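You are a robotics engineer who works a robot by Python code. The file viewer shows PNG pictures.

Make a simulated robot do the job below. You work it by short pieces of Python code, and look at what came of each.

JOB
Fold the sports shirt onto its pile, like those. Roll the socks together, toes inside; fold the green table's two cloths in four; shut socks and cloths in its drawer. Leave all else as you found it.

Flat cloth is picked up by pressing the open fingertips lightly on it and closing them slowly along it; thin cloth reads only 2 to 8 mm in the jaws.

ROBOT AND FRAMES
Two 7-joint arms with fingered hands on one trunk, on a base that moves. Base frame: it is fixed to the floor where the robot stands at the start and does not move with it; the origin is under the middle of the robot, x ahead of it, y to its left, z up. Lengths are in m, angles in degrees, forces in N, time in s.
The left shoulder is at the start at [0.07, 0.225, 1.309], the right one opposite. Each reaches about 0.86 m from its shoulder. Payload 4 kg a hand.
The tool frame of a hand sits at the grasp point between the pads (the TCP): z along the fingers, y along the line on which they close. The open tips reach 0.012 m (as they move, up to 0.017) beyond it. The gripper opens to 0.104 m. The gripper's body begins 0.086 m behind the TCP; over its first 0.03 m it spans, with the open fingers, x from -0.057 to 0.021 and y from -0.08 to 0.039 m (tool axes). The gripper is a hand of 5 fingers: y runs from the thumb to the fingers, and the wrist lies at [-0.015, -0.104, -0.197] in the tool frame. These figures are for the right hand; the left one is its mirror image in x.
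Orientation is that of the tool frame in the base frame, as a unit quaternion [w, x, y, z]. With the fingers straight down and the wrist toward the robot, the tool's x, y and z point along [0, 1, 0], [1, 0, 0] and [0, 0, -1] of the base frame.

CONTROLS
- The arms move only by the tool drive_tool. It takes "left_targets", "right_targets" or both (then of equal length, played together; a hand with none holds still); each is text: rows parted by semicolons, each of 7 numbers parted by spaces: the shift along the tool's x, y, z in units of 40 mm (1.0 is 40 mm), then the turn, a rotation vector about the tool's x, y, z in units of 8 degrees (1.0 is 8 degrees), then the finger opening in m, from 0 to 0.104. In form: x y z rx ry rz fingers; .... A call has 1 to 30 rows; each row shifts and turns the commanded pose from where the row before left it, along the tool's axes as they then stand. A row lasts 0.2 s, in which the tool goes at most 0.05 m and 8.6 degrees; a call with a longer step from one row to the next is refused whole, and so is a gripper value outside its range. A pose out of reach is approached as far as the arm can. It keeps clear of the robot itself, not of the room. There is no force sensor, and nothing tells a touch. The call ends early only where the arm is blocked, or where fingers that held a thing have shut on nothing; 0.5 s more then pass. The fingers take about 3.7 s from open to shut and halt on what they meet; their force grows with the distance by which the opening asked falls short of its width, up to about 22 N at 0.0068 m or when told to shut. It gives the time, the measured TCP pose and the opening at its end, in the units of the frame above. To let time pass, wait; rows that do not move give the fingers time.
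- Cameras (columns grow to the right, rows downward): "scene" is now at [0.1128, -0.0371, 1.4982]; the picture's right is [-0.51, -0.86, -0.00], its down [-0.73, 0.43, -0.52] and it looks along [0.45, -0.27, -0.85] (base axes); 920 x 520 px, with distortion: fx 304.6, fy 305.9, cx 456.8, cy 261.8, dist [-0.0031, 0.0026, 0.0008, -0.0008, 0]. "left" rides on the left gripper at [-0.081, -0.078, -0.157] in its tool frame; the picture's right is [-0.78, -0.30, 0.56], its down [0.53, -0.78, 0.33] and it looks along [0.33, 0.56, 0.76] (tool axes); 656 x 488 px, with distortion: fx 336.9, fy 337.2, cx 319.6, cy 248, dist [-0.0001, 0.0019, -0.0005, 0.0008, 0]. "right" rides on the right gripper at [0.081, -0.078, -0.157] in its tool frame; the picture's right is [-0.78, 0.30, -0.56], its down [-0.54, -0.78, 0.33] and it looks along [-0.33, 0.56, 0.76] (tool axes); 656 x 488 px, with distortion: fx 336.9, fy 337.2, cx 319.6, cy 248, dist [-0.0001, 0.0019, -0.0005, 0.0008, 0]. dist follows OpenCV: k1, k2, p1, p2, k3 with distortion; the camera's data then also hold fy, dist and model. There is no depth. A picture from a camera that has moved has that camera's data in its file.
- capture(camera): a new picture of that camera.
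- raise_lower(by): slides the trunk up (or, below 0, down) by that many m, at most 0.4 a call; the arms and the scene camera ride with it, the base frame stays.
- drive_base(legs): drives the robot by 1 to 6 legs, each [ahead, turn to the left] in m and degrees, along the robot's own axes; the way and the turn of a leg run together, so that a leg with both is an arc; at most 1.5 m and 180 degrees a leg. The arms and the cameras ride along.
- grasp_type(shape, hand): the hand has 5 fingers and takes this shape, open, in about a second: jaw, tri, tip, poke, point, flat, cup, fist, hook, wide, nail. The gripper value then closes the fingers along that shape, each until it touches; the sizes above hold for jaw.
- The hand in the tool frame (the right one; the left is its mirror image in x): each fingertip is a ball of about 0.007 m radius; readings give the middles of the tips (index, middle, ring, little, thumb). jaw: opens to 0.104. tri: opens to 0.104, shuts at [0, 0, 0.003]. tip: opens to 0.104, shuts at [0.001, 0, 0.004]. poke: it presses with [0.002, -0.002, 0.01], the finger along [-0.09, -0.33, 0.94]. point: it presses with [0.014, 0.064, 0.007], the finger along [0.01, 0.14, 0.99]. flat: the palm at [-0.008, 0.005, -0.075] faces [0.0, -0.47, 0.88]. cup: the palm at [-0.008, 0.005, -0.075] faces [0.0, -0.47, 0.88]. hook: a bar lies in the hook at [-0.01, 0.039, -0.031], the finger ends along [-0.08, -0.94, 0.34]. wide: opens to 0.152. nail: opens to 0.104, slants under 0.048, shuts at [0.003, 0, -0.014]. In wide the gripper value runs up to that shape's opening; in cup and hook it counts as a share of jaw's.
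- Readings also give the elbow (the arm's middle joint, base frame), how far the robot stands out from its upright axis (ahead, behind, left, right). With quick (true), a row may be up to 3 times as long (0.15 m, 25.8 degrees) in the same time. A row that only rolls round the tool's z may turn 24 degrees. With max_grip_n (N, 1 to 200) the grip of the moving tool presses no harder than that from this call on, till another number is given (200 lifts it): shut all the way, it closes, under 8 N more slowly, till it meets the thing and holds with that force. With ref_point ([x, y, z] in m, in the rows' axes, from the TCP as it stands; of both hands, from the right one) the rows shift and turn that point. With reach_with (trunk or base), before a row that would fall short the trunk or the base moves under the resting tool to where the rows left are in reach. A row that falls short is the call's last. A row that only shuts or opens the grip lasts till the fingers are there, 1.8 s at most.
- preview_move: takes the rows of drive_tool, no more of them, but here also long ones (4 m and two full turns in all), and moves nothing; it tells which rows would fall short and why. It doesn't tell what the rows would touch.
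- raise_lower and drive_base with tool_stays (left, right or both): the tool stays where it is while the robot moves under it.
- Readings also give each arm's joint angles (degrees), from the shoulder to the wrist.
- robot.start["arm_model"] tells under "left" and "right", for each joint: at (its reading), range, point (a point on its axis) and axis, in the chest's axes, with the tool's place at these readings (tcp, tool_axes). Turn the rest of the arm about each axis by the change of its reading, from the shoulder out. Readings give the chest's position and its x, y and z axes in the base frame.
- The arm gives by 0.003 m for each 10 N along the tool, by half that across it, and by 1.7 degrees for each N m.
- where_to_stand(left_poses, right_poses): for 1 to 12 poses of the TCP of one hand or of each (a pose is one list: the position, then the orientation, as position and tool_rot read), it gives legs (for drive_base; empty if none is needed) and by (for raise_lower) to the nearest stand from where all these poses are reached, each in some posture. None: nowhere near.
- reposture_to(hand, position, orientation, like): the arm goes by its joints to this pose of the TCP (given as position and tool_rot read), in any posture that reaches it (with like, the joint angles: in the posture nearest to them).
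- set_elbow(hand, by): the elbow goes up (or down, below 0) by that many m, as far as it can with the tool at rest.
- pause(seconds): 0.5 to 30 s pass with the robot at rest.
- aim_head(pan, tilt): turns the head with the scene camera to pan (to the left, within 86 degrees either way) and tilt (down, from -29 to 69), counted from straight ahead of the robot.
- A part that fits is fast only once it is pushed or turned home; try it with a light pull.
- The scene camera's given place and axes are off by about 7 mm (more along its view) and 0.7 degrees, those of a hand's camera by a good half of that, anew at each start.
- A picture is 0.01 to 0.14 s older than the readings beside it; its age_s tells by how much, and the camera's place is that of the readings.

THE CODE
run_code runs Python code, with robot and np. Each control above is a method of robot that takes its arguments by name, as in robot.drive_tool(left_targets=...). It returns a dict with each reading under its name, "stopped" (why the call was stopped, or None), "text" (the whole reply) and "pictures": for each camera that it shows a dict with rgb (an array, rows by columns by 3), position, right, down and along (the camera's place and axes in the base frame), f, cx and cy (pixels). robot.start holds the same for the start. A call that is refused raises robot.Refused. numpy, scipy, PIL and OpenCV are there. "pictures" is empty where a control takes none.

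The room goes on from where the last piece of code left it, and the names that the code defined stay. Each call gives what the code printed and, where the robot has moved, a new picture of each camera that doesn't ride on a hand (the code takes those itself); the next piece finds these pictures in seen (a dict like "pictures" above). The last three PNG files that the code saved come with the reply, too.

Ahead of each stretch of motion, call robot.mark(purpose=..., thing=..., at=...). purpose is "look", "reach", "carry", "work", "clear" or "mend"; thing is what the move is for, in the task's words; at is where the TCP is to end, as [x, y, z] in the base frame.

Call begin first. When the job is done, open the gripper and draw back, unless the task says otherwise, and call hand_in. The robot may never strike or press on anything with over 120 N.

Request:
begin()

```text
The code runs in /workdir/runs/start0.
t: 0.0
left_position: [0.3032, -0.0352, 0.8471]
left_tool_rot: [0.001, 0.708, 0.707, -0.001]
left_gripper_width: 0.1036
left_shape: jaw
left_fingertips: [[-0.0055, 0.0583, 0.0023], [0.0112, 0.0587, 0.0037], [0.0276, 0.0597, 0.0], [0.0422, 0.0571, -0.0188], [0.0001, -0.0591, 0.0018]]
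left_joint angles: [-2.9, 7.7, -62.9, 114.0, -31.6, -87.5, 59.4]
left_elbow: [0.062, 0.252, 0.979]
right_position: [0.3449, -0.5038, 0.84]
right_tool_rot: [0.0, 0.707, 0.707, 0.0]
right_gripper_width: 0.1037
right_shape: jaw
right_fingertips: [[0.0062, 0.0578, 0.0028], [-0.011, 0.0592, 0.0041], [-0.0284, 0.0593, -0.001], [-0.043, 0.057, -0.0192], [-0.0001, -0.0582, 0.002]]
right_joint angles: [-48.9, 63.9, 14.9, 101.9, 54.9, -23.0, 10.7]
right_elbow: [-0.023, -0.524, 1.202]
trunk travel left (down, up): [-0.804, 0.136]
robot x, y, heading: [0.0001, -0.0047, 0.1]
stands out: [0.42, 0.27, 0.32, 0.59]
chest position: [0.0001, -0.0003, 1.3087]
chest axes: [[1.0, 0.0, -0.0001], [0.0, 1.0, 0.0002], [0.0001, -0.0002, 1.0]]
head pan, tilt: [-30.4, 58.4]
at 0 s; pictures: scene
```

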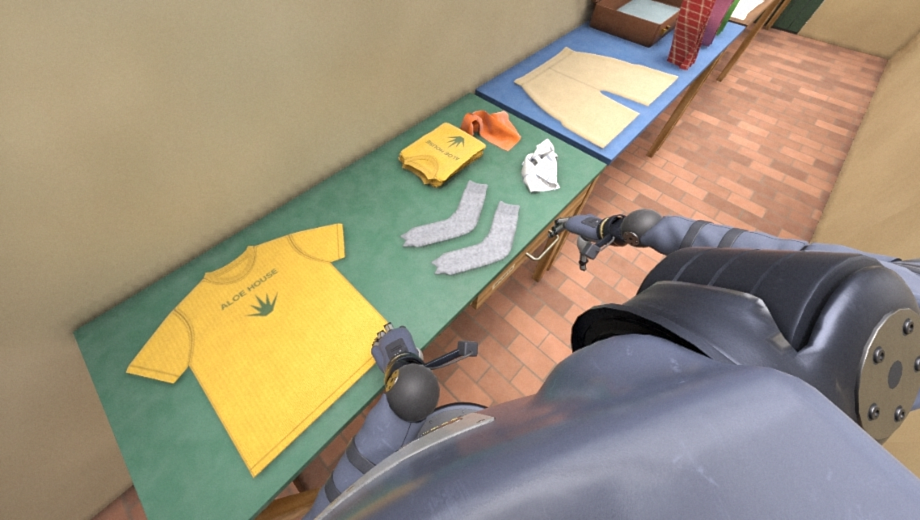

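```python
import cv2, json, os
from PIL import Image
st=robot.start
print(st.keys())
print(st['text'])
for k,v in st['pictures'].items():
    print(k,{a:(b if a!='rgb' else b.shape) for a,b in v.items()})
print(st['arm_model'])
print([m for m in dir(robot) if not m.startswith('_')])
im=st['pictures']['scene']['rgb']
Image.fromarray(im).resize((1840,1040),Image.LANCZOS).save('s0.png')
Image.fromarray(im[70:330,370:650]).resize((1400,1300),Image.LANCZOS).save('s0b.png')
```

```text
dict_keys(['stopped', 'text', 't', 'left_position', 'left_tool_rot', 'left_gripper_width', 'left_shape', 'left_fingertips', 'left_joint angles', 'left_elbow', 'right_position', 'right_tool_rot', 'right_gripper_width', 'right_shape', 'right_fingertips', 'right_joint angles', 'right_elbow', 'trunk travel left (down, up)', 'robot x, y, heading', 'stands out', 'chest position', 'chest axes', 'head pan, tilt', 'pictures', 'arm_model'])
t: 0.0
left_position: [0.3032, -0.0352, 0.8471]
left_tool_rot: [0.001, 0.708, 0.707, -0.001]
left_gripper_width: 0.1036
left_shape: jaw
left_fingertips: [[-0.0055, 0.0583, 0.0023], [0.0112, 0.0587, 0.0037], [0.0276, 0.0597, 0.0], [0.0422, 0.0571, -0.0188], [0.0001, -0.0591, 0.0018]]
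left_joint angles: [-2.9, 7.7, -62.9, 114.0, -31.6, -87.5, 59.4]
left_elbow: [0.062, 0.252, 0.979]
right_position: [0.3449, -0.5038, 0.84]
right_tool_rot: [0.0, 0.707, 0.707, 0.0]
right_gripper_width: 0.1037
right_shape: jaw
right_fingertips: [[0.0062, 0.0578, 0.0028], [-0.011, 0.0592, 0.0041], [-0.0284, 0.0593, -0.001], [-0.043, 0.057, -0.0192], [-0.0001, -0.0582, 0.002]]
right_joint angles: [-48.9, 63.9, 14.9, 101.9, 54.9, -23.0, 10.7]
right_elbow: [-0.023, -0.524, 1.202]
trunk travel left (down, up): [-0.804, 0.136]
robot x, y, heading: [0.0001, -0.0047, 0.1]
stands out: [0.42, 0.27, 0.32, 0.59]
chest position: [0.0001, -0.0003, 1.3087]
chest axes: [[1.0, 0.0, -0.0001], [0.0, 1.0, 0.0002], [0.0001, -0.0002, 1.0]]
head pan, tilt: [-30.4, 58.4]
scene {'position': array([ 0.1128, -0.0371,  1.4982]), 'right': array([-5.065e-01, -8.622e-01, -1.000e-04]), 'down': array([-0.7347,  0.4317, -0.5233]), 'along': array([ 0.4513, -0.265 , -0.8521]), 'f': 304.6, 'cx': 456.8, 'cy': 261.8, 'fy': 305.9, 'dist': array([-0.0031,  0.0026,  0.0008, -0.0008,  0.    ]), 'model': 'radial', 'age_s': 0.044, 'rgb': (520, 920, 3)}
right {'position': array([ 0.267 , -0.4232,  0.9969]), 'right': array([ 0.297 , -0.7756,  0.5569]), 'down': array([-0.7765, -0.5356, -0.3318]), 'along': array([ 0.5557, -0.3339, -0.7614]), 'f': 336.9, 'cx': 319.6, 'cy': 248.0, 'fy': 337.2, 'dist': array([-0.0001,  0.0019, -0.0005,  0.0008,  0.    ]), 'model': 'radial', 'age_s': 0.033, 'rgb': (488, 656, 3)}
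left {'position': array([ 0.2256, -0.1164,  1.0036]), 'right': array([-0.2969, -0.7769, -0.5553]), 'down': array([-0.7763,  0.535 , -0.3333]), 'along': array([ 0.5561,  0.3321, -0.7619]), 'f': 336.9, 'cx': 319.6, 'cy': 248.0, 'fy': 337.2, 'dist': array([-0.0001,  0.0019, -0.0005,  0.0008,  0.    ]), 'model': 'radial', 'age_s': 0.041, 'rgb': (488, 656, 3)}
{'left': {'at': [-2.91, 7.75, -62.87, 114.0, -31.57, -87.49, 59.43], 'range': [[-66.0, 170.0], [-23.0, 147.0], [-147.0, 147.0], [2.0, 144.0], [-164.0, 164.0], [-115.0, 115.0], [-172.0, 172.0]], 'point': [[0.0699, 0.1553, 0.0], [0.0699, 0.2253, 0.0], [0.0649, 0.2386, -0.098], [0.0623, 0.2521, -0.3294], [0.1078, 0.162, -0.3217], [0.1987, -0.0194, -0.2643], [0.2318, -0.0195, -0.3082]], 'axis': [[0.0, -1.0, 0.0002], [0.9987, 0.0, -0.0507], [0.0502, -0.1346, 0.9896], [-0.8919, -0.4519, -0.0162], [-0.431, 0.8604, -0.2721], [-0.6883, -0.5084, -0.5175], [-0.6019, 0.002, 0.7986]], 'slides': [False, False, False, False, False, False, False], 'tcp': [0.3031, -0.0348, -0.4615], 'tool_axes': [[0.0013, 1.0, -0.0014], [1.0, -0.0013, 0.0001], [0.0001, -0.0014, -1.0]]}, 'right': {'at': [-48.85, 63.86, 14.92, 101.86, 54.85, -23.04, 10.72], 'range': [[-66.0, 170.0], [-23.0, 147.0], [-147.0, 147.0], [2.0, 144.0], [-164.0, 164.0], [-115.0, 115.0], [-172.0, 172.0]], 'point': [[0.0699, -0.1547, 0.0001], [0.0699, -0.2247, 0.0001], [0.0371, -0.3136, -0.0286], [-0.0234, -0.5233, -0.107], [0.0588, -0.534, -0.165], [0.2403, -0.5186, -0.2712], [0.2734, -0.5185, -0.3151]], 'axis': [[0.0, -1.0, 0.0002], [-0.658, 0.0002, 0.753], [-0.3318, -0.8978, -0.2897], [0.4837, -0.4256, 0.7648], [0.8608, 0.0733, -0.5036], [0.1491, -0.9825, 0.1117], [0.6017, 0.0005, -0.7987]], 'slides': [False, False, False, False, False, False, False], 'tcp': [0.3447, -0.5035, -0.4684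], 'tool_axes': [[-0.0005, 1.0, 0.0002], [1.0, 0.0005, -0.0001], [-0.0001, 0.0002, -1.0]]}}
['Refused', 'start']
at 0 s; pictures: s0.png, s0b.png
```

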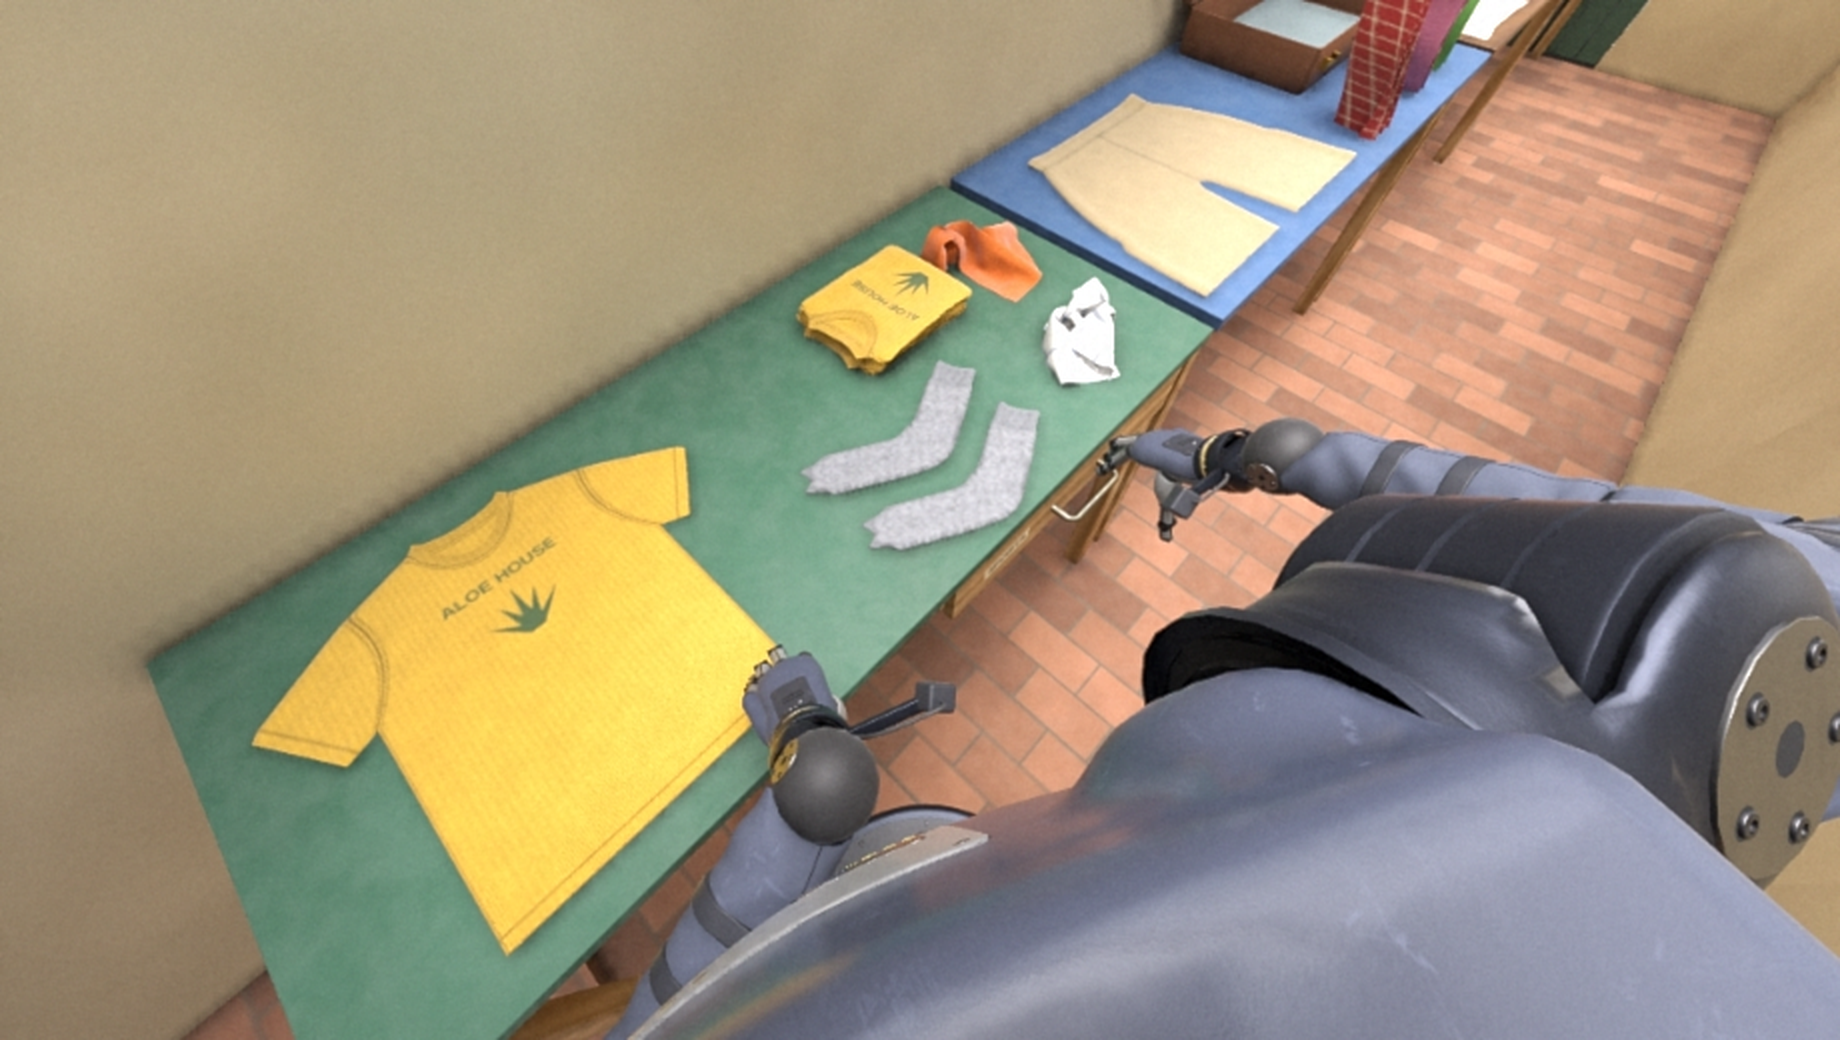

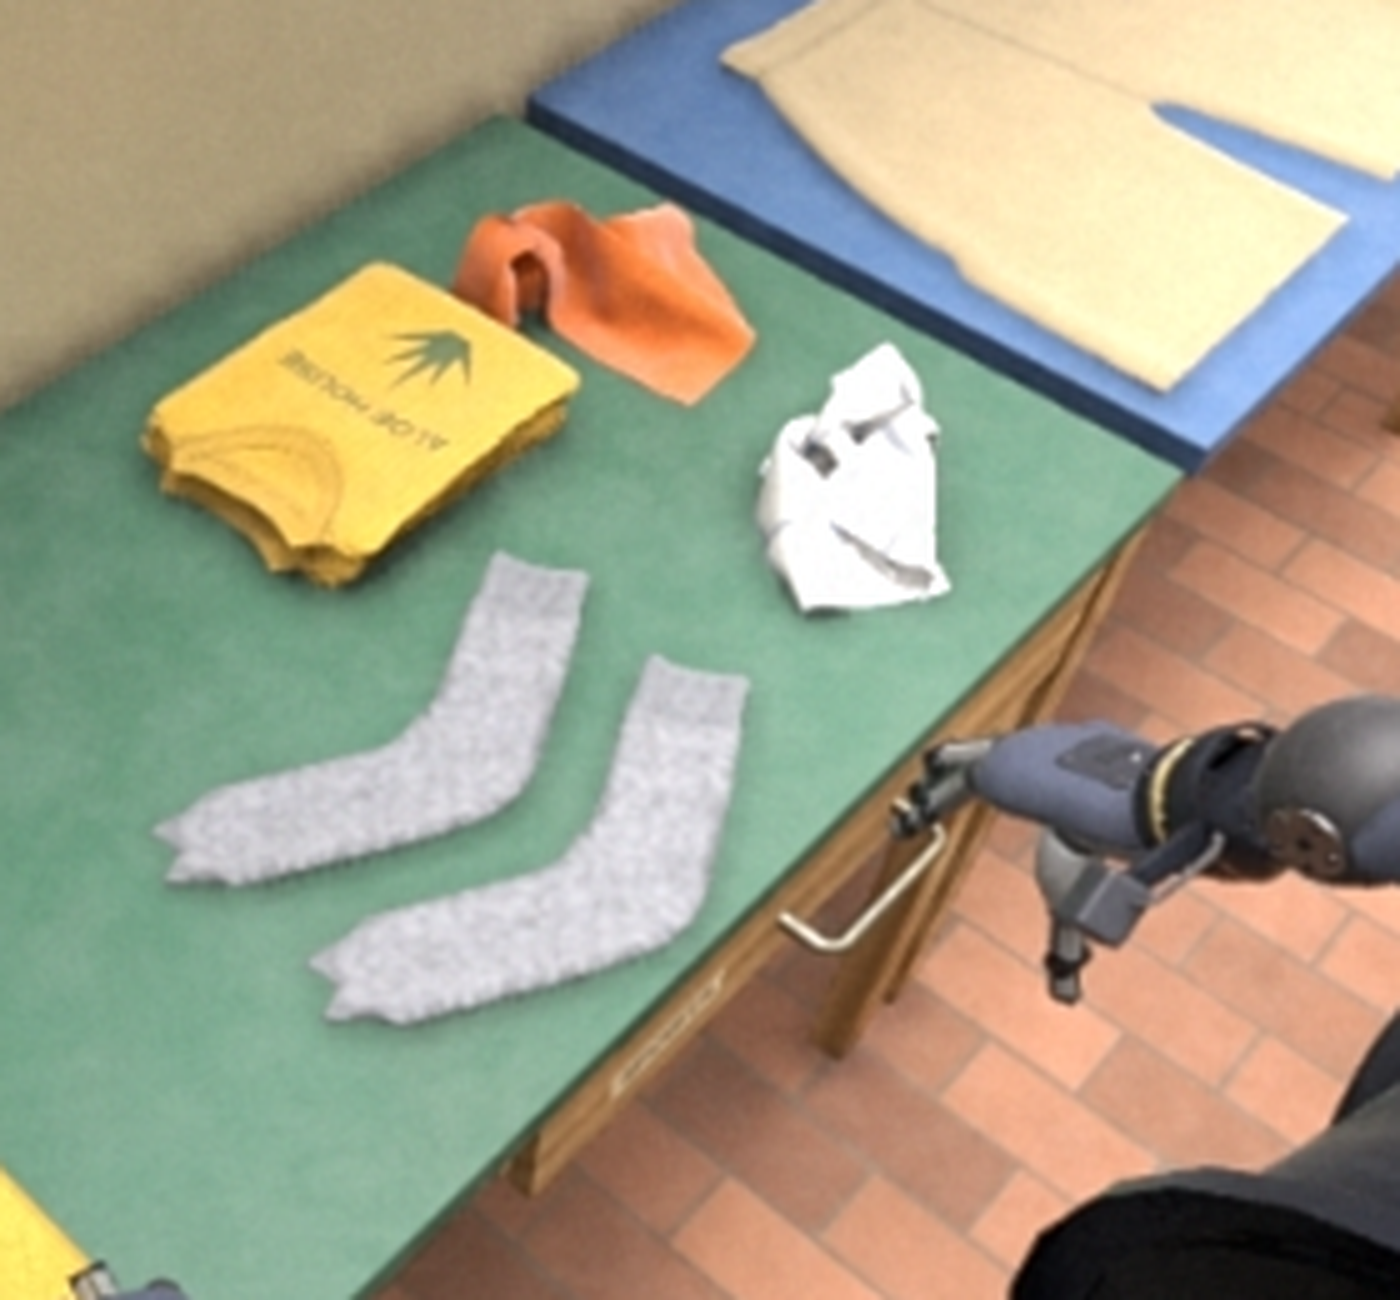

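```python
for k in ['left','right']:
    Image.fromarray(st['pictures'][k]['rgb']).resize((1312,976),Image.LANCZOS).save(k+'0.png')
```

```text
at 0 s; pictures: left0.png, right0.png
```

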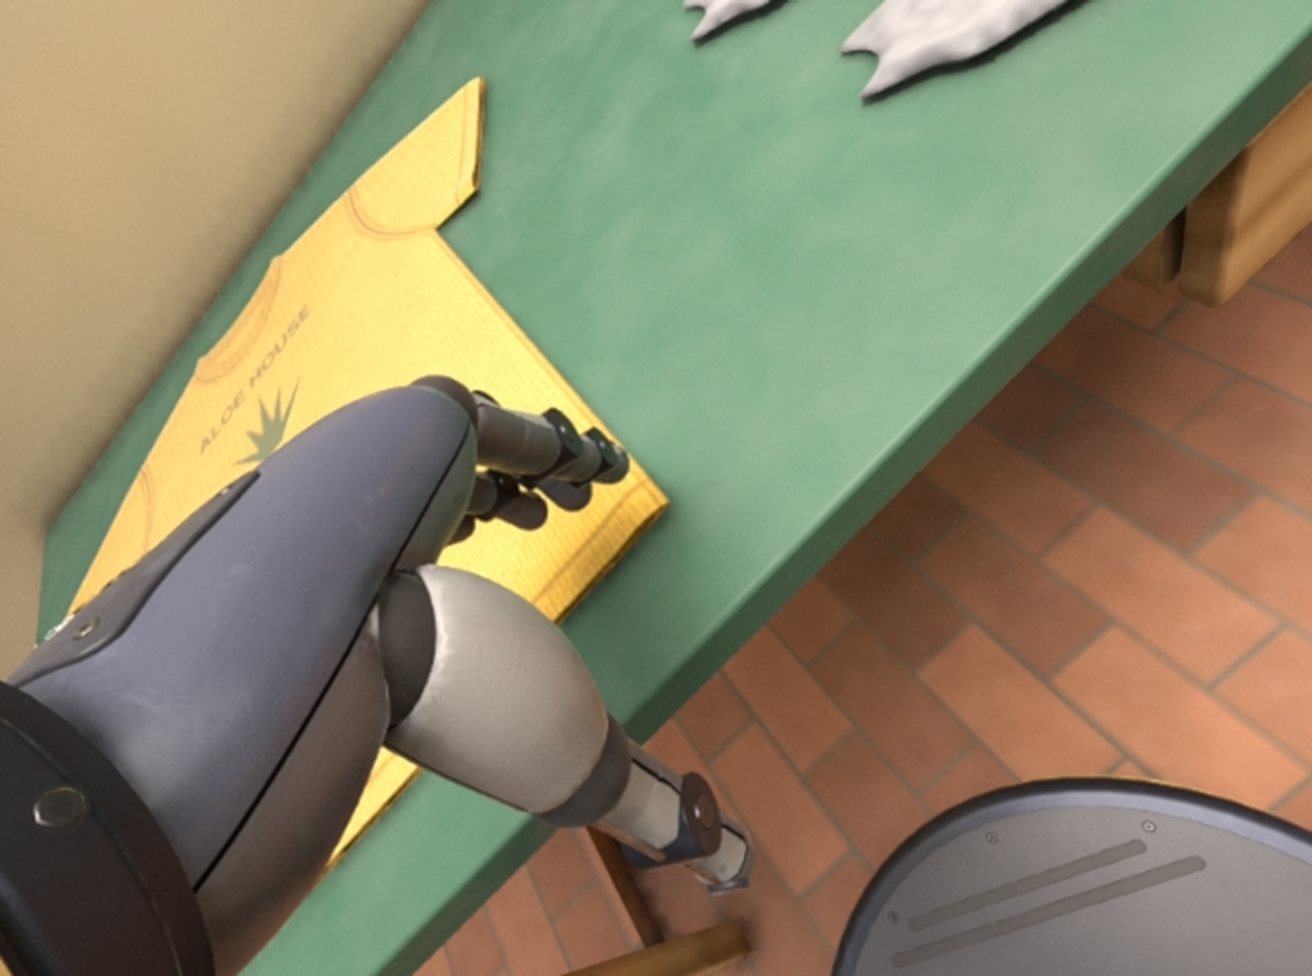

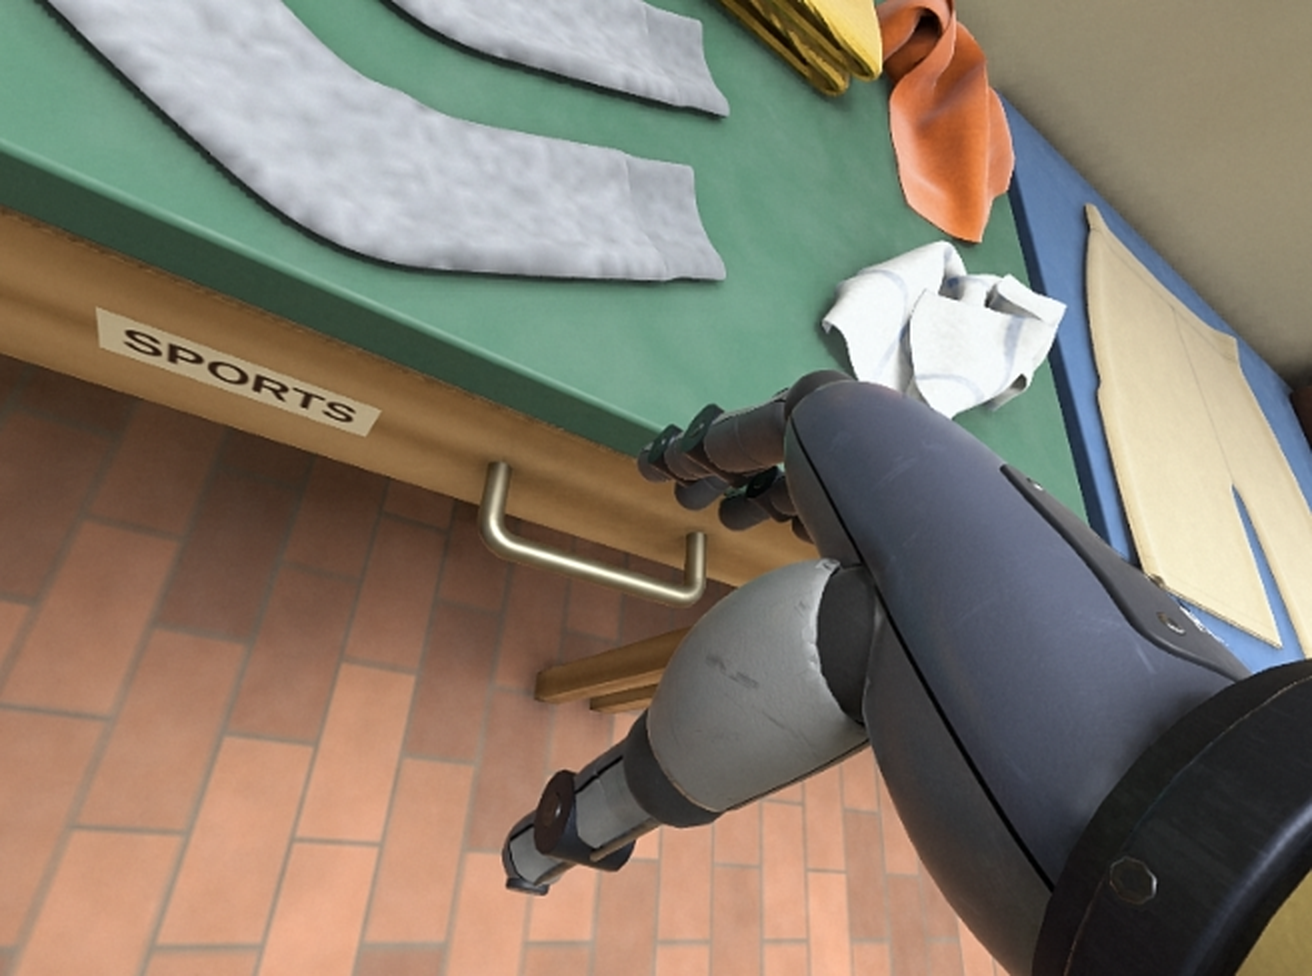

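```python
from scipy.spatial.transform import Rotation as Rot, Slerp
np.set_printoptions(precision=4,suppress=True,linewidth=160)
def camR(c): 
    R=np.array([c['right'],c['down'],c['along']],float).T
    u,s,vt=np.linalg.svd(R); return u@vt
def K(c): return np.array([[c['f'],0,c['cx']],[0,c.get('fy',c['f']),c['cy']],[0,0,1.]])
def ray(c,u,v):
    p=cv2.undistortPoints(np.array([[[u,v]]],float),K(c),np.array(c['dist'],float))[0,0]
    d=camR(c)@np.array([p[0],p[1],1.]); return np.array(c['position'],float),d/np.linalg.norm(d)
def onz(c,u,v,z):
    o,d=ray(c,u,v); return o+d*(z-o[2])/d[2]
def tri(*obs):
    A=np.zeros((3,3));b=np.zeros(3);rs=[]
    for c,u,v in obs:
        o,d=ray(c,u,v);M=np.eye(3)-np.outer(d,d);A+=M;b+=M@o;rs.append((o,M))
    p=np.linalg.solve(A,b); return p,[round(float(np.linalg.norm(M@(p-o))),4) for o,M in rs]
def proj(c,P):
    P=np.atleast_2d(P);q=(P-np.array(c['position']))@camR(c)
    z=np.maximum(q[:,2],1e-3);x=q[:,0]/z;y=q[:,1]/z;r2=x*x+y*y;k1,k2,p1,p2,k3=c['dist']
    r2=np.minimum(r2,9)
    f=1+k1*r2+k2*r2*r2
    xd=x*f+2*p1*x*y+p2*(r2+2*x*x);yd=y*f+p1*(r2+2*y*y)+2*p2*x*y
    out=np.stack([xd*c['f']+c['cx'],yd*c.get('fy',c['f'])+c['cy']],1)
    out[q[:,2]<1e-3]=-1000
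    return out
def ortho(c,z,x0,x1,y0,y1,res=0.001,name=None,grid=0.1,pts=None):
    # picture up = +x, picture left = +y
    H=int(round((x1-x0)/res));W=int(round((y1-y0)/res))
    xs=x1-(np.arange(H)+.5)*res;ys=y1-(np.arange(W)+.5)*res
    X,Y=np.meshgrid(xs,ys,indexing='ij')
    uv=proj(c,np.stack([X.ravel(),Y.ravel(),np.full(X.size,z)],1)).reshape(H,W,2).astype(np.float32)
    o=cv2.remap(c['rgb'],uv[...,0],uv[...,1],cv2.INTER_CUBIC)
    if grid:
        ov=o.copy()
        for gx in np.arange(np.ceil(x0/grid-1e-6),np.floor(x1/grid+1e-6)+1)*grid:
            r=int((x1-gx)/res);cv2.line(ov,(0,r),(W,r),(255,255,255),1)
        for gy in np.arange(np.ceil(y0/grid-1e-6),np.floor(y1/grid+1e-6)+1)*grid:
            r=int((y1-gy)/res);cv2.line(ov,(r,0),(r,H),(255,255,255),1)
        o=cv2.addWeighted(o,0.7,ov,0.3,0)
        for gx in np.arange(np.ceil(x0/grid-1e-6),np.floor(x1/grid+1e-6)+1)*grid:
            r=int((x1-gx)/res);cv2.putText(o,'%.2f'%gx,(2,r-2),0,0.45,(0,0,0),1,cv2.LINE_AA)
        for gy in np.arange(np.ceil(y0/grid-1e-6),np.floor(y1/grid+1e-6)+1)*grid:
            r=int((y1-gy)/res);cv2.putText(o,'%.2f'%gy,(r+2,12),0,0.45,(0,0,0),1,cv2.LINE_AA)
    if pts is not None:
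        for p in pts: cv2.circle(o,(int((y1-p[1])/res),int((x1-p[0])/res)),4,(255,0,0),1,cv2.LINE_AA)
    if name: Image.fromarray(o).save(name)
    return o
S0=st['pictures']['scene'];L0=st['pictures']['left'];R0=st['pictures']['right']
h=lambda u,v:((u+.5)/2-.5,(v+.5)/2-.5)
b=lambda u,v:(370+(u+.5)/5-.5,70+(v+.5)/5-.5)
print('sleeve tip',tri((S0,*h(684,446)),(L0,*h(482,77))))
print('sleeve low',tri((S0,*h(690,514)),(L0,*h(477,190))))
print('armpit',tri((S0,*h(662,524)),(L0,*h(438,229))))
print('toe',tri((S0,*b(328,1018)),(L0,*h(864,97))))
print('toe',tri((S0,*b(310,963)),(L0,*h(842,49))))
print('cuff',tri((S0,*b(748,680)),(R0,*h(724,277))))
print('cuff',tri((S0,*b(655,655)),(R0,*h(692,166))))
print('cuff2',tri((S0,*b(588,573)),(R0,*h(728,115))))
print('orange',tri((S0,*b(692,405)),(R0,*h(981,241))))
print('handle root',tri((S0,*b(783,917)),(R0,*h(499,465))))
print('handle bend',tri((S0,*b(832,946)),(R0,*h(492,540))))
print('handle bend2',tri((S0,*b(940,845)),(R0,*h(692,597))))
print('drawer corner',tri((S0,*b(530,1196)),(L0,*h(1217,305))))
```

```text
sleeve tip (array([ 0.7706, -0.0297,  0.7956]), [0.0027, 0.0027])
sleeve low (array([0.6515, 0.0019, 0.7975]), [0.0019, 0.0019])
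armpit (array([0.6567, 0.0405, 0.7951]), [0.0026, 0.0026])
toe (array([ 0.4863, -0.1874,  0.7905]), [0.0021, 0.0021])
toe (array([ 0.5216, -0.1953,  0.7902]), [0.0021, 0.0021])
cuff (array([ 0.5555, -0.5134,  0.8008]), [0.0039, 0.0039])
cuff (array([ 0.5936, -0.4705,  0.8105]), [0.0037, 0.0037])
cuff2 (array([ 0.6794, -0.4792,  0.8002]), [0.0044, 0.0044])
orange (array([ 0.7807, -0.6652,  0.805 ]), [0.0272, 0.0272])
handle root (array([ 0.4375, -0.4711,  0.7269]), [0.0042, 0.0042])
handle bend (array([ 0.4051, -0.4846,  0.7255]), [0.0056, 0.0056])
handle bend2 (array([ 0.4413, -0.6021,  0.7095]), [0.0013, 0.0013])
drawer corner (array([ 0.3963, -0.2718,  0.6332]), [0.0017, 0.0017])
at 0 s; pictures: none, as the robot has not moved
```

```python
ortho(S0,0.792,0.1,1.2,-1.1,0.85,res=0.001,name='o.png');
ortho(S0,0.83,0.6,1.0,-0.75,-0.2,res=0.0005,name='o2.png',grid=0.05);
```

```text
at 0 s; pictures: o.png, o2.png
```

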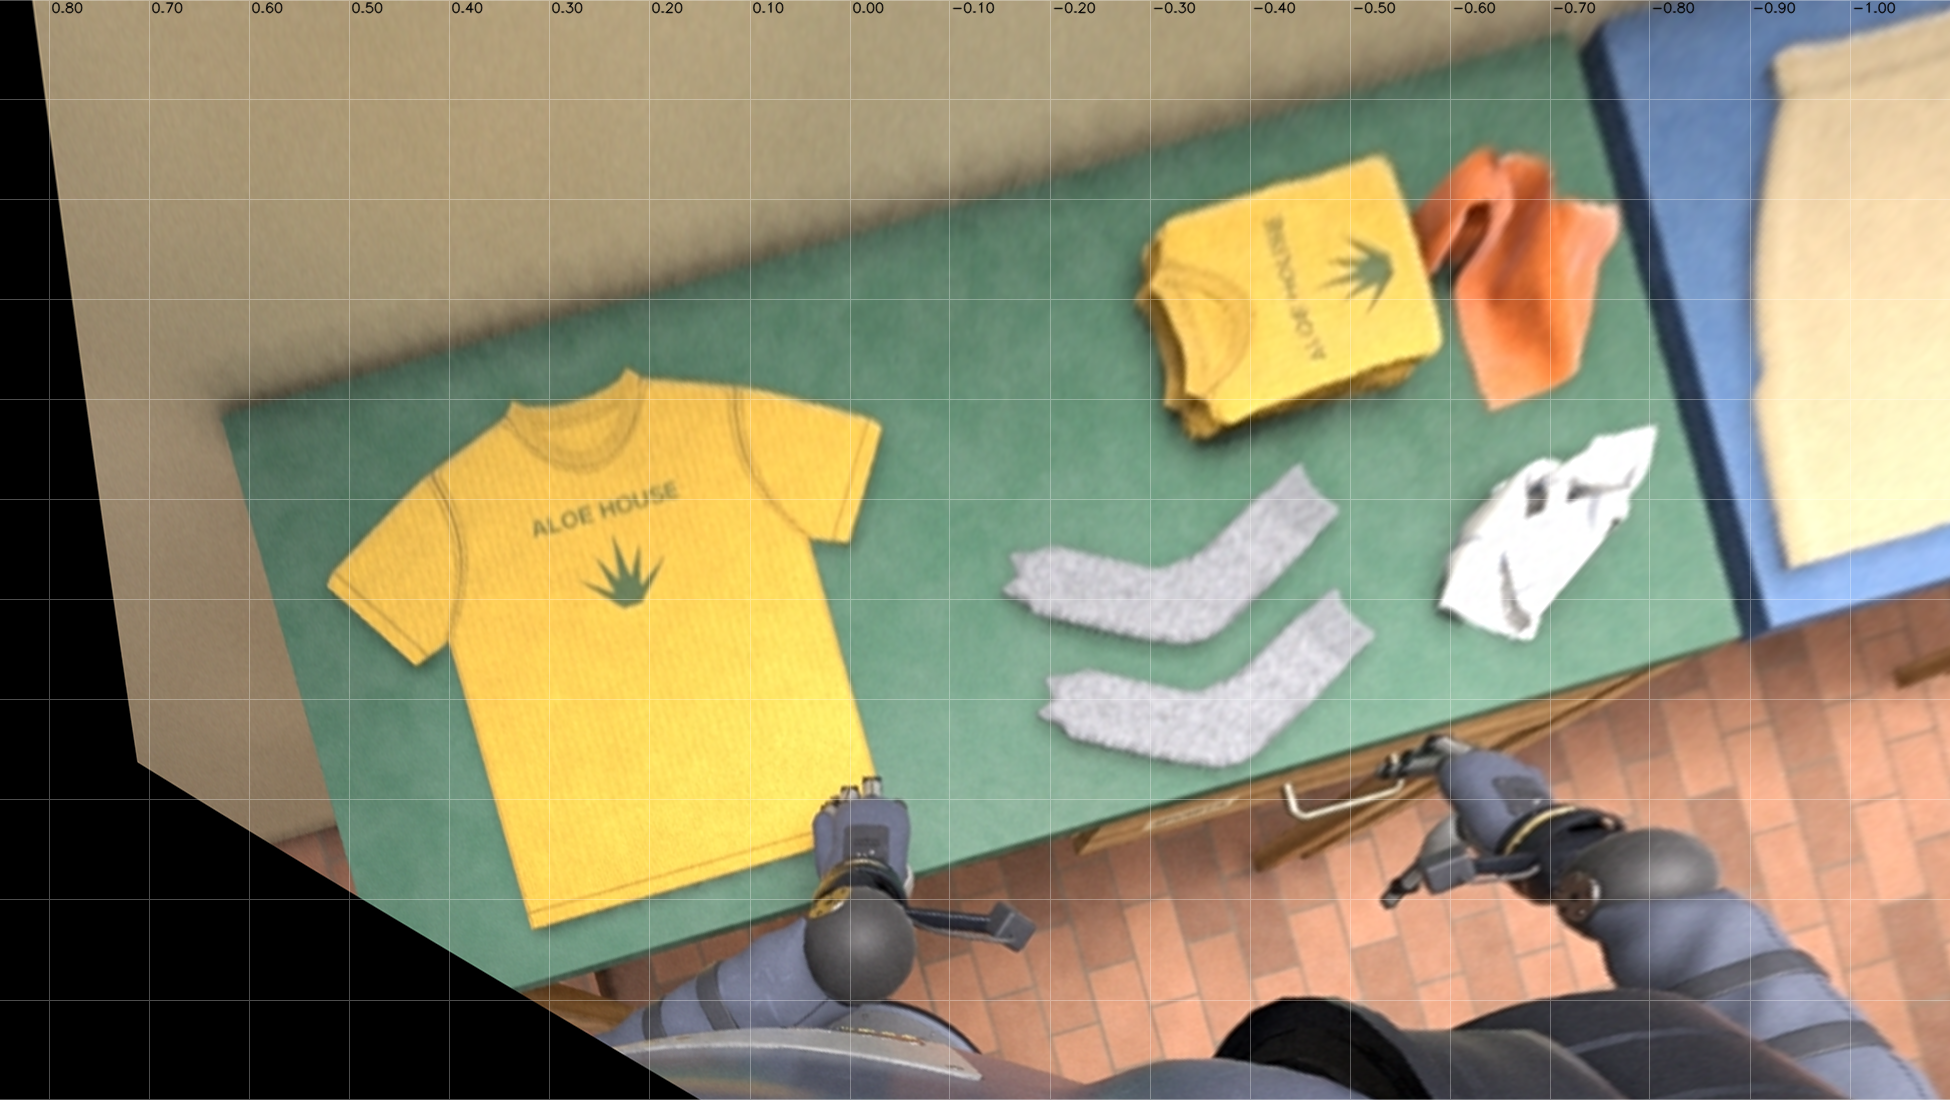

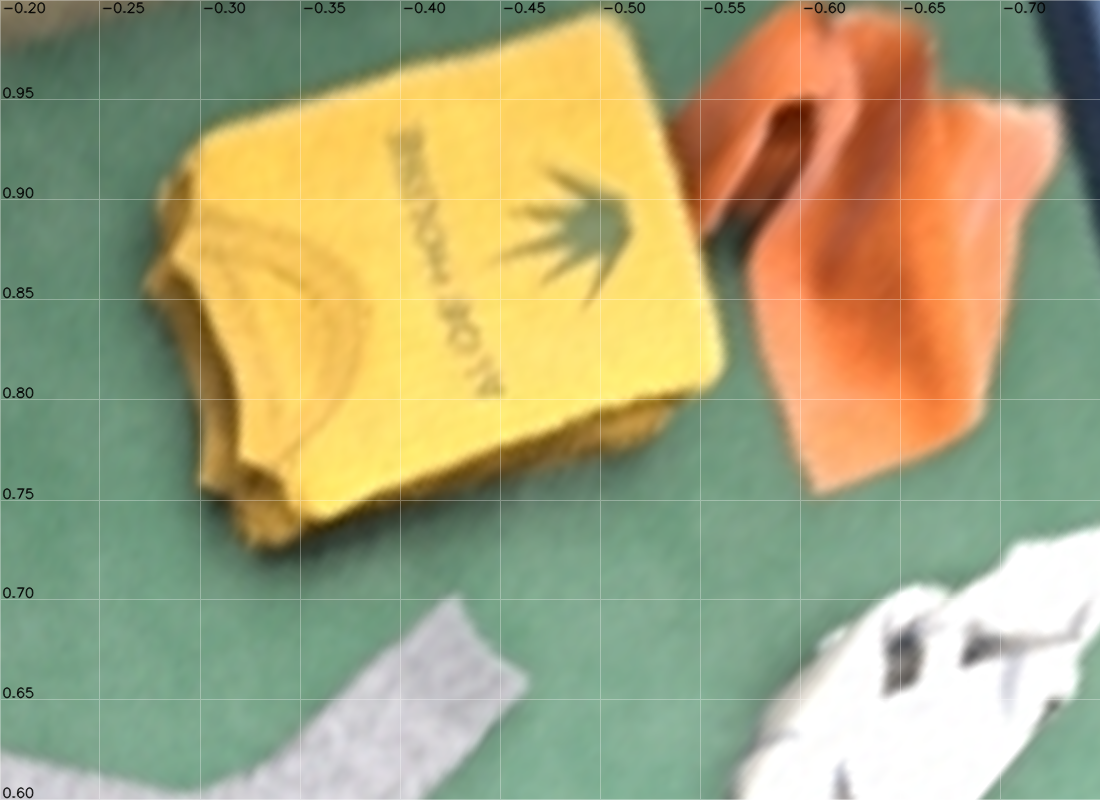

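```python
import time
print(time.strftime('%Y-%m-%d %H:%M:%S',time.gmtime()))
robot.mark(purpose='look',thing='sports shirt',at=[0.3032,-0.0352,0.8471])
r=robot.aim_head(pan=35,tilt=58)
print(r['text']); print(r['pictures'].keys())
S1=robot.capture(camera='scene')['pictures']['scene']
Image.fromarray(S1['rgb']).resize((1840,1040),Image.LANCZOS).save('s.png')
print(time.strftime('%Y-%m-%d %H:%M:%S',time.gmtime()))
```

```text
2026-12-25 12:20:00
t: 1.8
left_position: [0.3032, -0.0352, 0.8471]
left_tool_rot: [0.001, 0.708, 0.707, -0.001]
left_gripper_width: 0.1036
left_shape: jaw
left_fingertips: [[-0.0055, 0.0583, 0.0023], [0.0112, 0.0587, 0.0037], [0.0276, 0.0597, 0.0], [0.0422, 0.0571, -0.0188], [0.0001, -0.0591, 0.0018]]
left_joint angles: [-2.9, 7.7, -62.9, 114.0, -31.6, -87.5, 59.4]
left_elbow: [0.062, 0.252, 0.979]
right_position: [0.3448, -0.5038, 0.84]
right_tool_rot: [0.0, 0.707, 0.707, 0.0]
right_gripper_width: 0.1037
right_shape: jaw
right_fingertips: [[0.0062, 0.0578, 0.0028], [-0.011, 0.0592, 0.0041], [-0.0284, 0.0593, -0.001], [-0.043, 0.057, -0.0192], [-0.0001, -0.0582, 0.002]]
right_joint angles: [-48.9, 63.9, 14.9, 101.9, 54.9, -23.0, 10.7]
right_elbow: [-0.023, -0.524, 1.202]
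trunk travel left (down, up): [-0.804, 0.136]
robot x, y, heading: [0.0001, -0.0047, 0.1]
stands out: [0.42, 0.27, 0.32, 0.59]
chest position: [0.0001, -0.0003, 1.3087]
chest axes: [[1.0, 0.0, -0.0001], [0.0, 1.0, 0.0002], [0.0001, -0.0002, 1.0]]
head pan, tilt: [34.9, 58.1]
dict_keys([])
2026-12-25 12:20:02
at 2 s; pictures: scene, s.png
```

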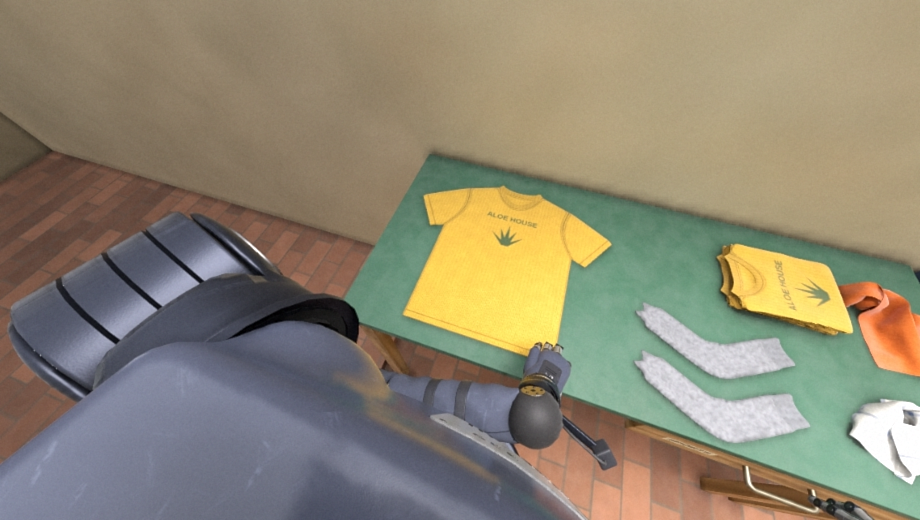

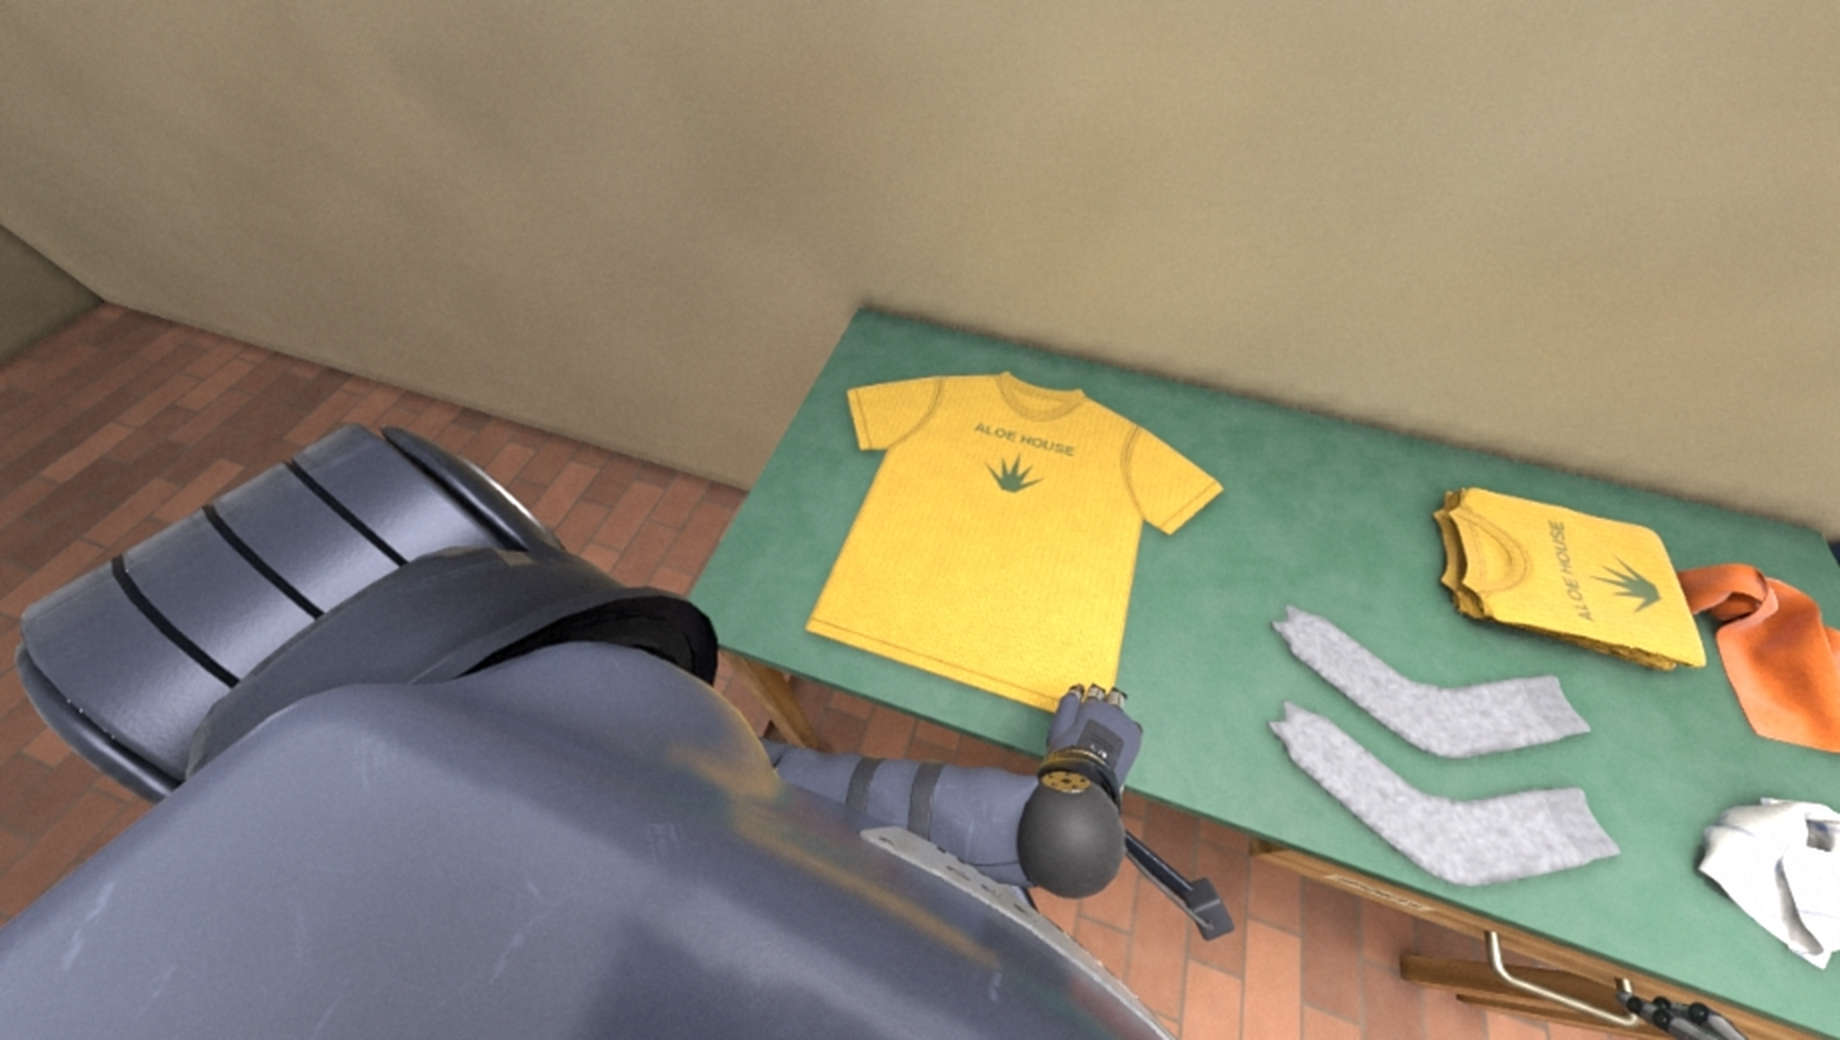

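```python
print({a:b for a,b in S1.items() if a!='rgb'})
ZT=0.792
for nm,c,pts in [('S0',S0,[h(146,664),h(945,184),h(1214,330),h(500,1038),h(845,698)]),('S1',S1,[h(861,306),h(1820,530),h(720,641),h(1040,757),h(1250,832),h(1780,1038)]),('L0',L0,[h(345,975),h(1311,15),h(800,540)]),('R0',R0,[h(0,143),h(640,440),h(320,290)])]:
    print(nm); 
    for p in pts: print('  ',onz(c,*p,ZT))
```

```text
{'position': array([0.1101, 0.0416, 1.4987]), 'right': array([ 0.5721, -0.8202, -0.0002]), 'down': array([-0.696 , -0.4854, -0.5292]), 'along': array([ 0.4339,  0.3029, -0.8485]), 'f': 304.6, 'cx': 456.8, 'cy': 261.8, 'fy': 305.9, 'dist': array([-0.0031,  0.0026,  0.0008, -0.0008,  0.    ]), 'model': 'radial', 'age_s': 0.038}
S0
   [0.7825 0.6282 0.792 ]
   [ 1.1643 -0.7293  0.792 ]
   [ 0.5609 -0.8898  0.792 ]
   [0.2109 0.3353 0.792 ]
   [ 0.3245 -0.0686  0.792 ]
S1
   [0.7877 0.6282 0.792 ]
   [ 1.1684 -0.7188  0.792 ]
   [0.1986 0.3924 0.792 ]
   [0.3035 0.0069 0.792 ]
   [ 0.3634 -0.2084  0.792 ]
   [ 0.4739 -0.6479  0.792 ]
L0
   [0.2634 0.1784 0.792 ]
   [ 0.3856 -0.2769  0.792 ]
   [ 0.3262 -0.0744  0.792 ]
R0
   [ 0.3918 -0.298   0.792 ]
   [ 0.4405 -0.5041  0.792 ]
   [ 0.4116 -0.3792  0.792 ]
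at 2 s; pictures: none, as the robot has not moved
```

```python
TH=np.radians(15.6)
RT=Rot.from_euler('z',TH).as_matrix()   # table->base
def T2B(p): return RT@np.array(p,float)
def B2T(p): return RT.T@np.array(p,float)
def camT(c):
    d=dict(c)
    for k in ['position','right','down','along']: d[k]=RT.T@np.array(c[k],float)
    return d
ortho(camT(S1),0.794,0.25,0.97,-0.45,0.45,res=0.0006,name='o.png',grid=0.05);
ortho(camT(S0),0.794,0.25,0.97,-1.1,-0.2,res=0.0006,name='o2.png',grid=0.05);
AM=st['arm_model']
def rodr(a,t):
    Kx=np.array([[0,-a[2],a[1]],[a[2],0,-a[0]],[-a[1],a[0],0]]);return np.eye(3)+np.sin(t)*Kx+(1-np.cos(t))*Kx@Kx
class Arm:
    def __init__(s,m):
        s.at=np.radians(m['at']);s.lo,s.hi=np.radians(m['range']).T
        s.pt=np.array(m['point']);s.ax=np.array(m['axis']);s.ax/=np.linalg.norm(s.ax,axis=1)[:,None]
        s.tcp=np.array(m['tcp']);R=np.array(m['tool_axes']).T;u,_,vt=np.linalg.svd(R);s.R=u@vt
    def fk(s,q):
        R=np.eye(3);t=np.zeros(3);P=[];A=[]
        for i in range(7):
            P.append(R@s.pt[i]+t);A.append(R@s.ax[i])
            Ri=rodr(s.ax[i],q[i]-s.at[i]);t=t+R@(s.pt[i]-Ri@s.pt[i]);R=R@Ri
        return R@s.tcp+t,R@s.R,np.array(P),np.array(A)
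    def ik(s,p,R,q0,it=60,mid=0.02):
        q=q0.copy();m=np.radians(3)
        for k in range(it):
            pp,RR,P,A=s.fk(q)
            e=np.r_[p-pp,0.2*Rot.from_matrix(R@RR.T).as_rotvec()]
            J=np.vstack([np.cross(A,pp-P).T,0.2*A.T])
            Ji=J.T@np.linalg.inv(J@J.T+1e-4*np.eye(6))
            c=(s.lo+s.hi)/2;w=(s.hi-s.lo)/2
            g=-((q-c)/w)**5*(0.15 if k<it-15 else 0)
            dq=Ji@e+(np.eye(7)-Ji@J)@g
            n=np.abs(dq).max()
            if n>0.3:dq*=0.3/n
            q=np.clip(q+dq,s.lo+m,s.hi-m)
        pp,RR,P,A=s.fk(q)
        return q,np.linalg.norm(p-pp),np.degrees(np.linalg.norm(Rot.from_matrix(R@RR.T).as_rotvec())),P
ARM={k:Arm(AM[k]) for k in ['left','right']}
RDOWN=np.array([[0,1,0],[1,0,0],[0,0,-1.]]).T
def Rh(yaw=0,pitch=0,roll=0):
    # yaw about vertical; pitch>0: fingers lean ahead (toward the finger side); roll>0: fingers lean to the hand's left
    return (Rot.from_euler('z',yaw,degrees=True)*Rot.from_euler('y',-pitch,degrees=True)*Rot.from_euler('x',roll,degrees=True)).as_matrix()@RDOWN
for k in ARM:
    p,R,P,A=ARM[k].fk(ARM[k].at);print(k,p,np.linalg.norm(P[3]-P[1]),np.linalg.norm(P[5]-P[3]),R.T@(P[5]-p),R.T@A[6])
    p,R,P,A=ARM[k].fk(np.zeros(7));print(P,A,p,R)
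```

```text
left [ 0.3031 -0.0348 -0.4615] 0.3305758006872252 0.31073335836372634 [ 0.015  -0.1044 -0.1972] [ 0.0001 -0.6018 -0.7986]
[[ 0.0699  0.1553  0.    ]
 [ 0.0699  0.2253 -0.    ]
 [ 0.0699  0.2252 -0.099 ]
 [ 0.0899  0.2252 -0.33  ]
 [ 0.0698  0.2252 -0.4292]
 [ 0.0698  0.2252 -0.6401]
 [ 0.0698  0.2252 -0.695 ]] [[ 0.     -1.      0.0002]
 [ 1.      0.      0.0001]
 [-0.0001  0.0002  1.    ]
 [ 0.0001 -1.      0.0003]
 [-0.0001  0.0003  1.    ]
 [ 0.0001 -1.      0.0003]
 [-0.0001  0.0003  1.    ]] [ 0.0345  0.2101 -0.8604] [[-0.0001  0.7987 -0.6017]
 [ 1.     -0.     -0.0003]
 [-0.0002 -0.6017 -0.7987]]
right [ 0.3447 -0.5035 -0.4684] 0.3306618514434346 0.31067896613707213 [-0.015  -0.1044 -0.1972] [0.     0.6018 0.7987]
[[ 0.0699 -0.1547  0.0001]
 [ 0.0699 -0.2247  0.0001]
 [ 0.07   -0.2247 -0.0989]
 [ 0.0899 -0.2248 -0.33  ]
 [ 0.0699 -0.2248 -0.4291]
 [ 0.0699 -0.2249 -0.64  ]
 [ 0.0699 -0.2248 -0.695 ]] [[ 0.     -1.      0.0002]
 [-1.      0.      0.    ]
 [-0.     -0.0002 -1.    ]
 [-0.0001 -1.      0.0001]
 [-0.     -0.0002 -1.    ]
 [-0.0002 -1.      0.0001]
 [-0.     -0.0001 -1.    ]] [ 0.0347 -0.2099 -0.8603] [[ 0.0002  0.7986 -0.6018]
 [ 1.     -0.0002 -0.    ]
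 [-0.0001 -0.6018 -0.7986]]
at 2 s; pictures: o.png, o2.png
```

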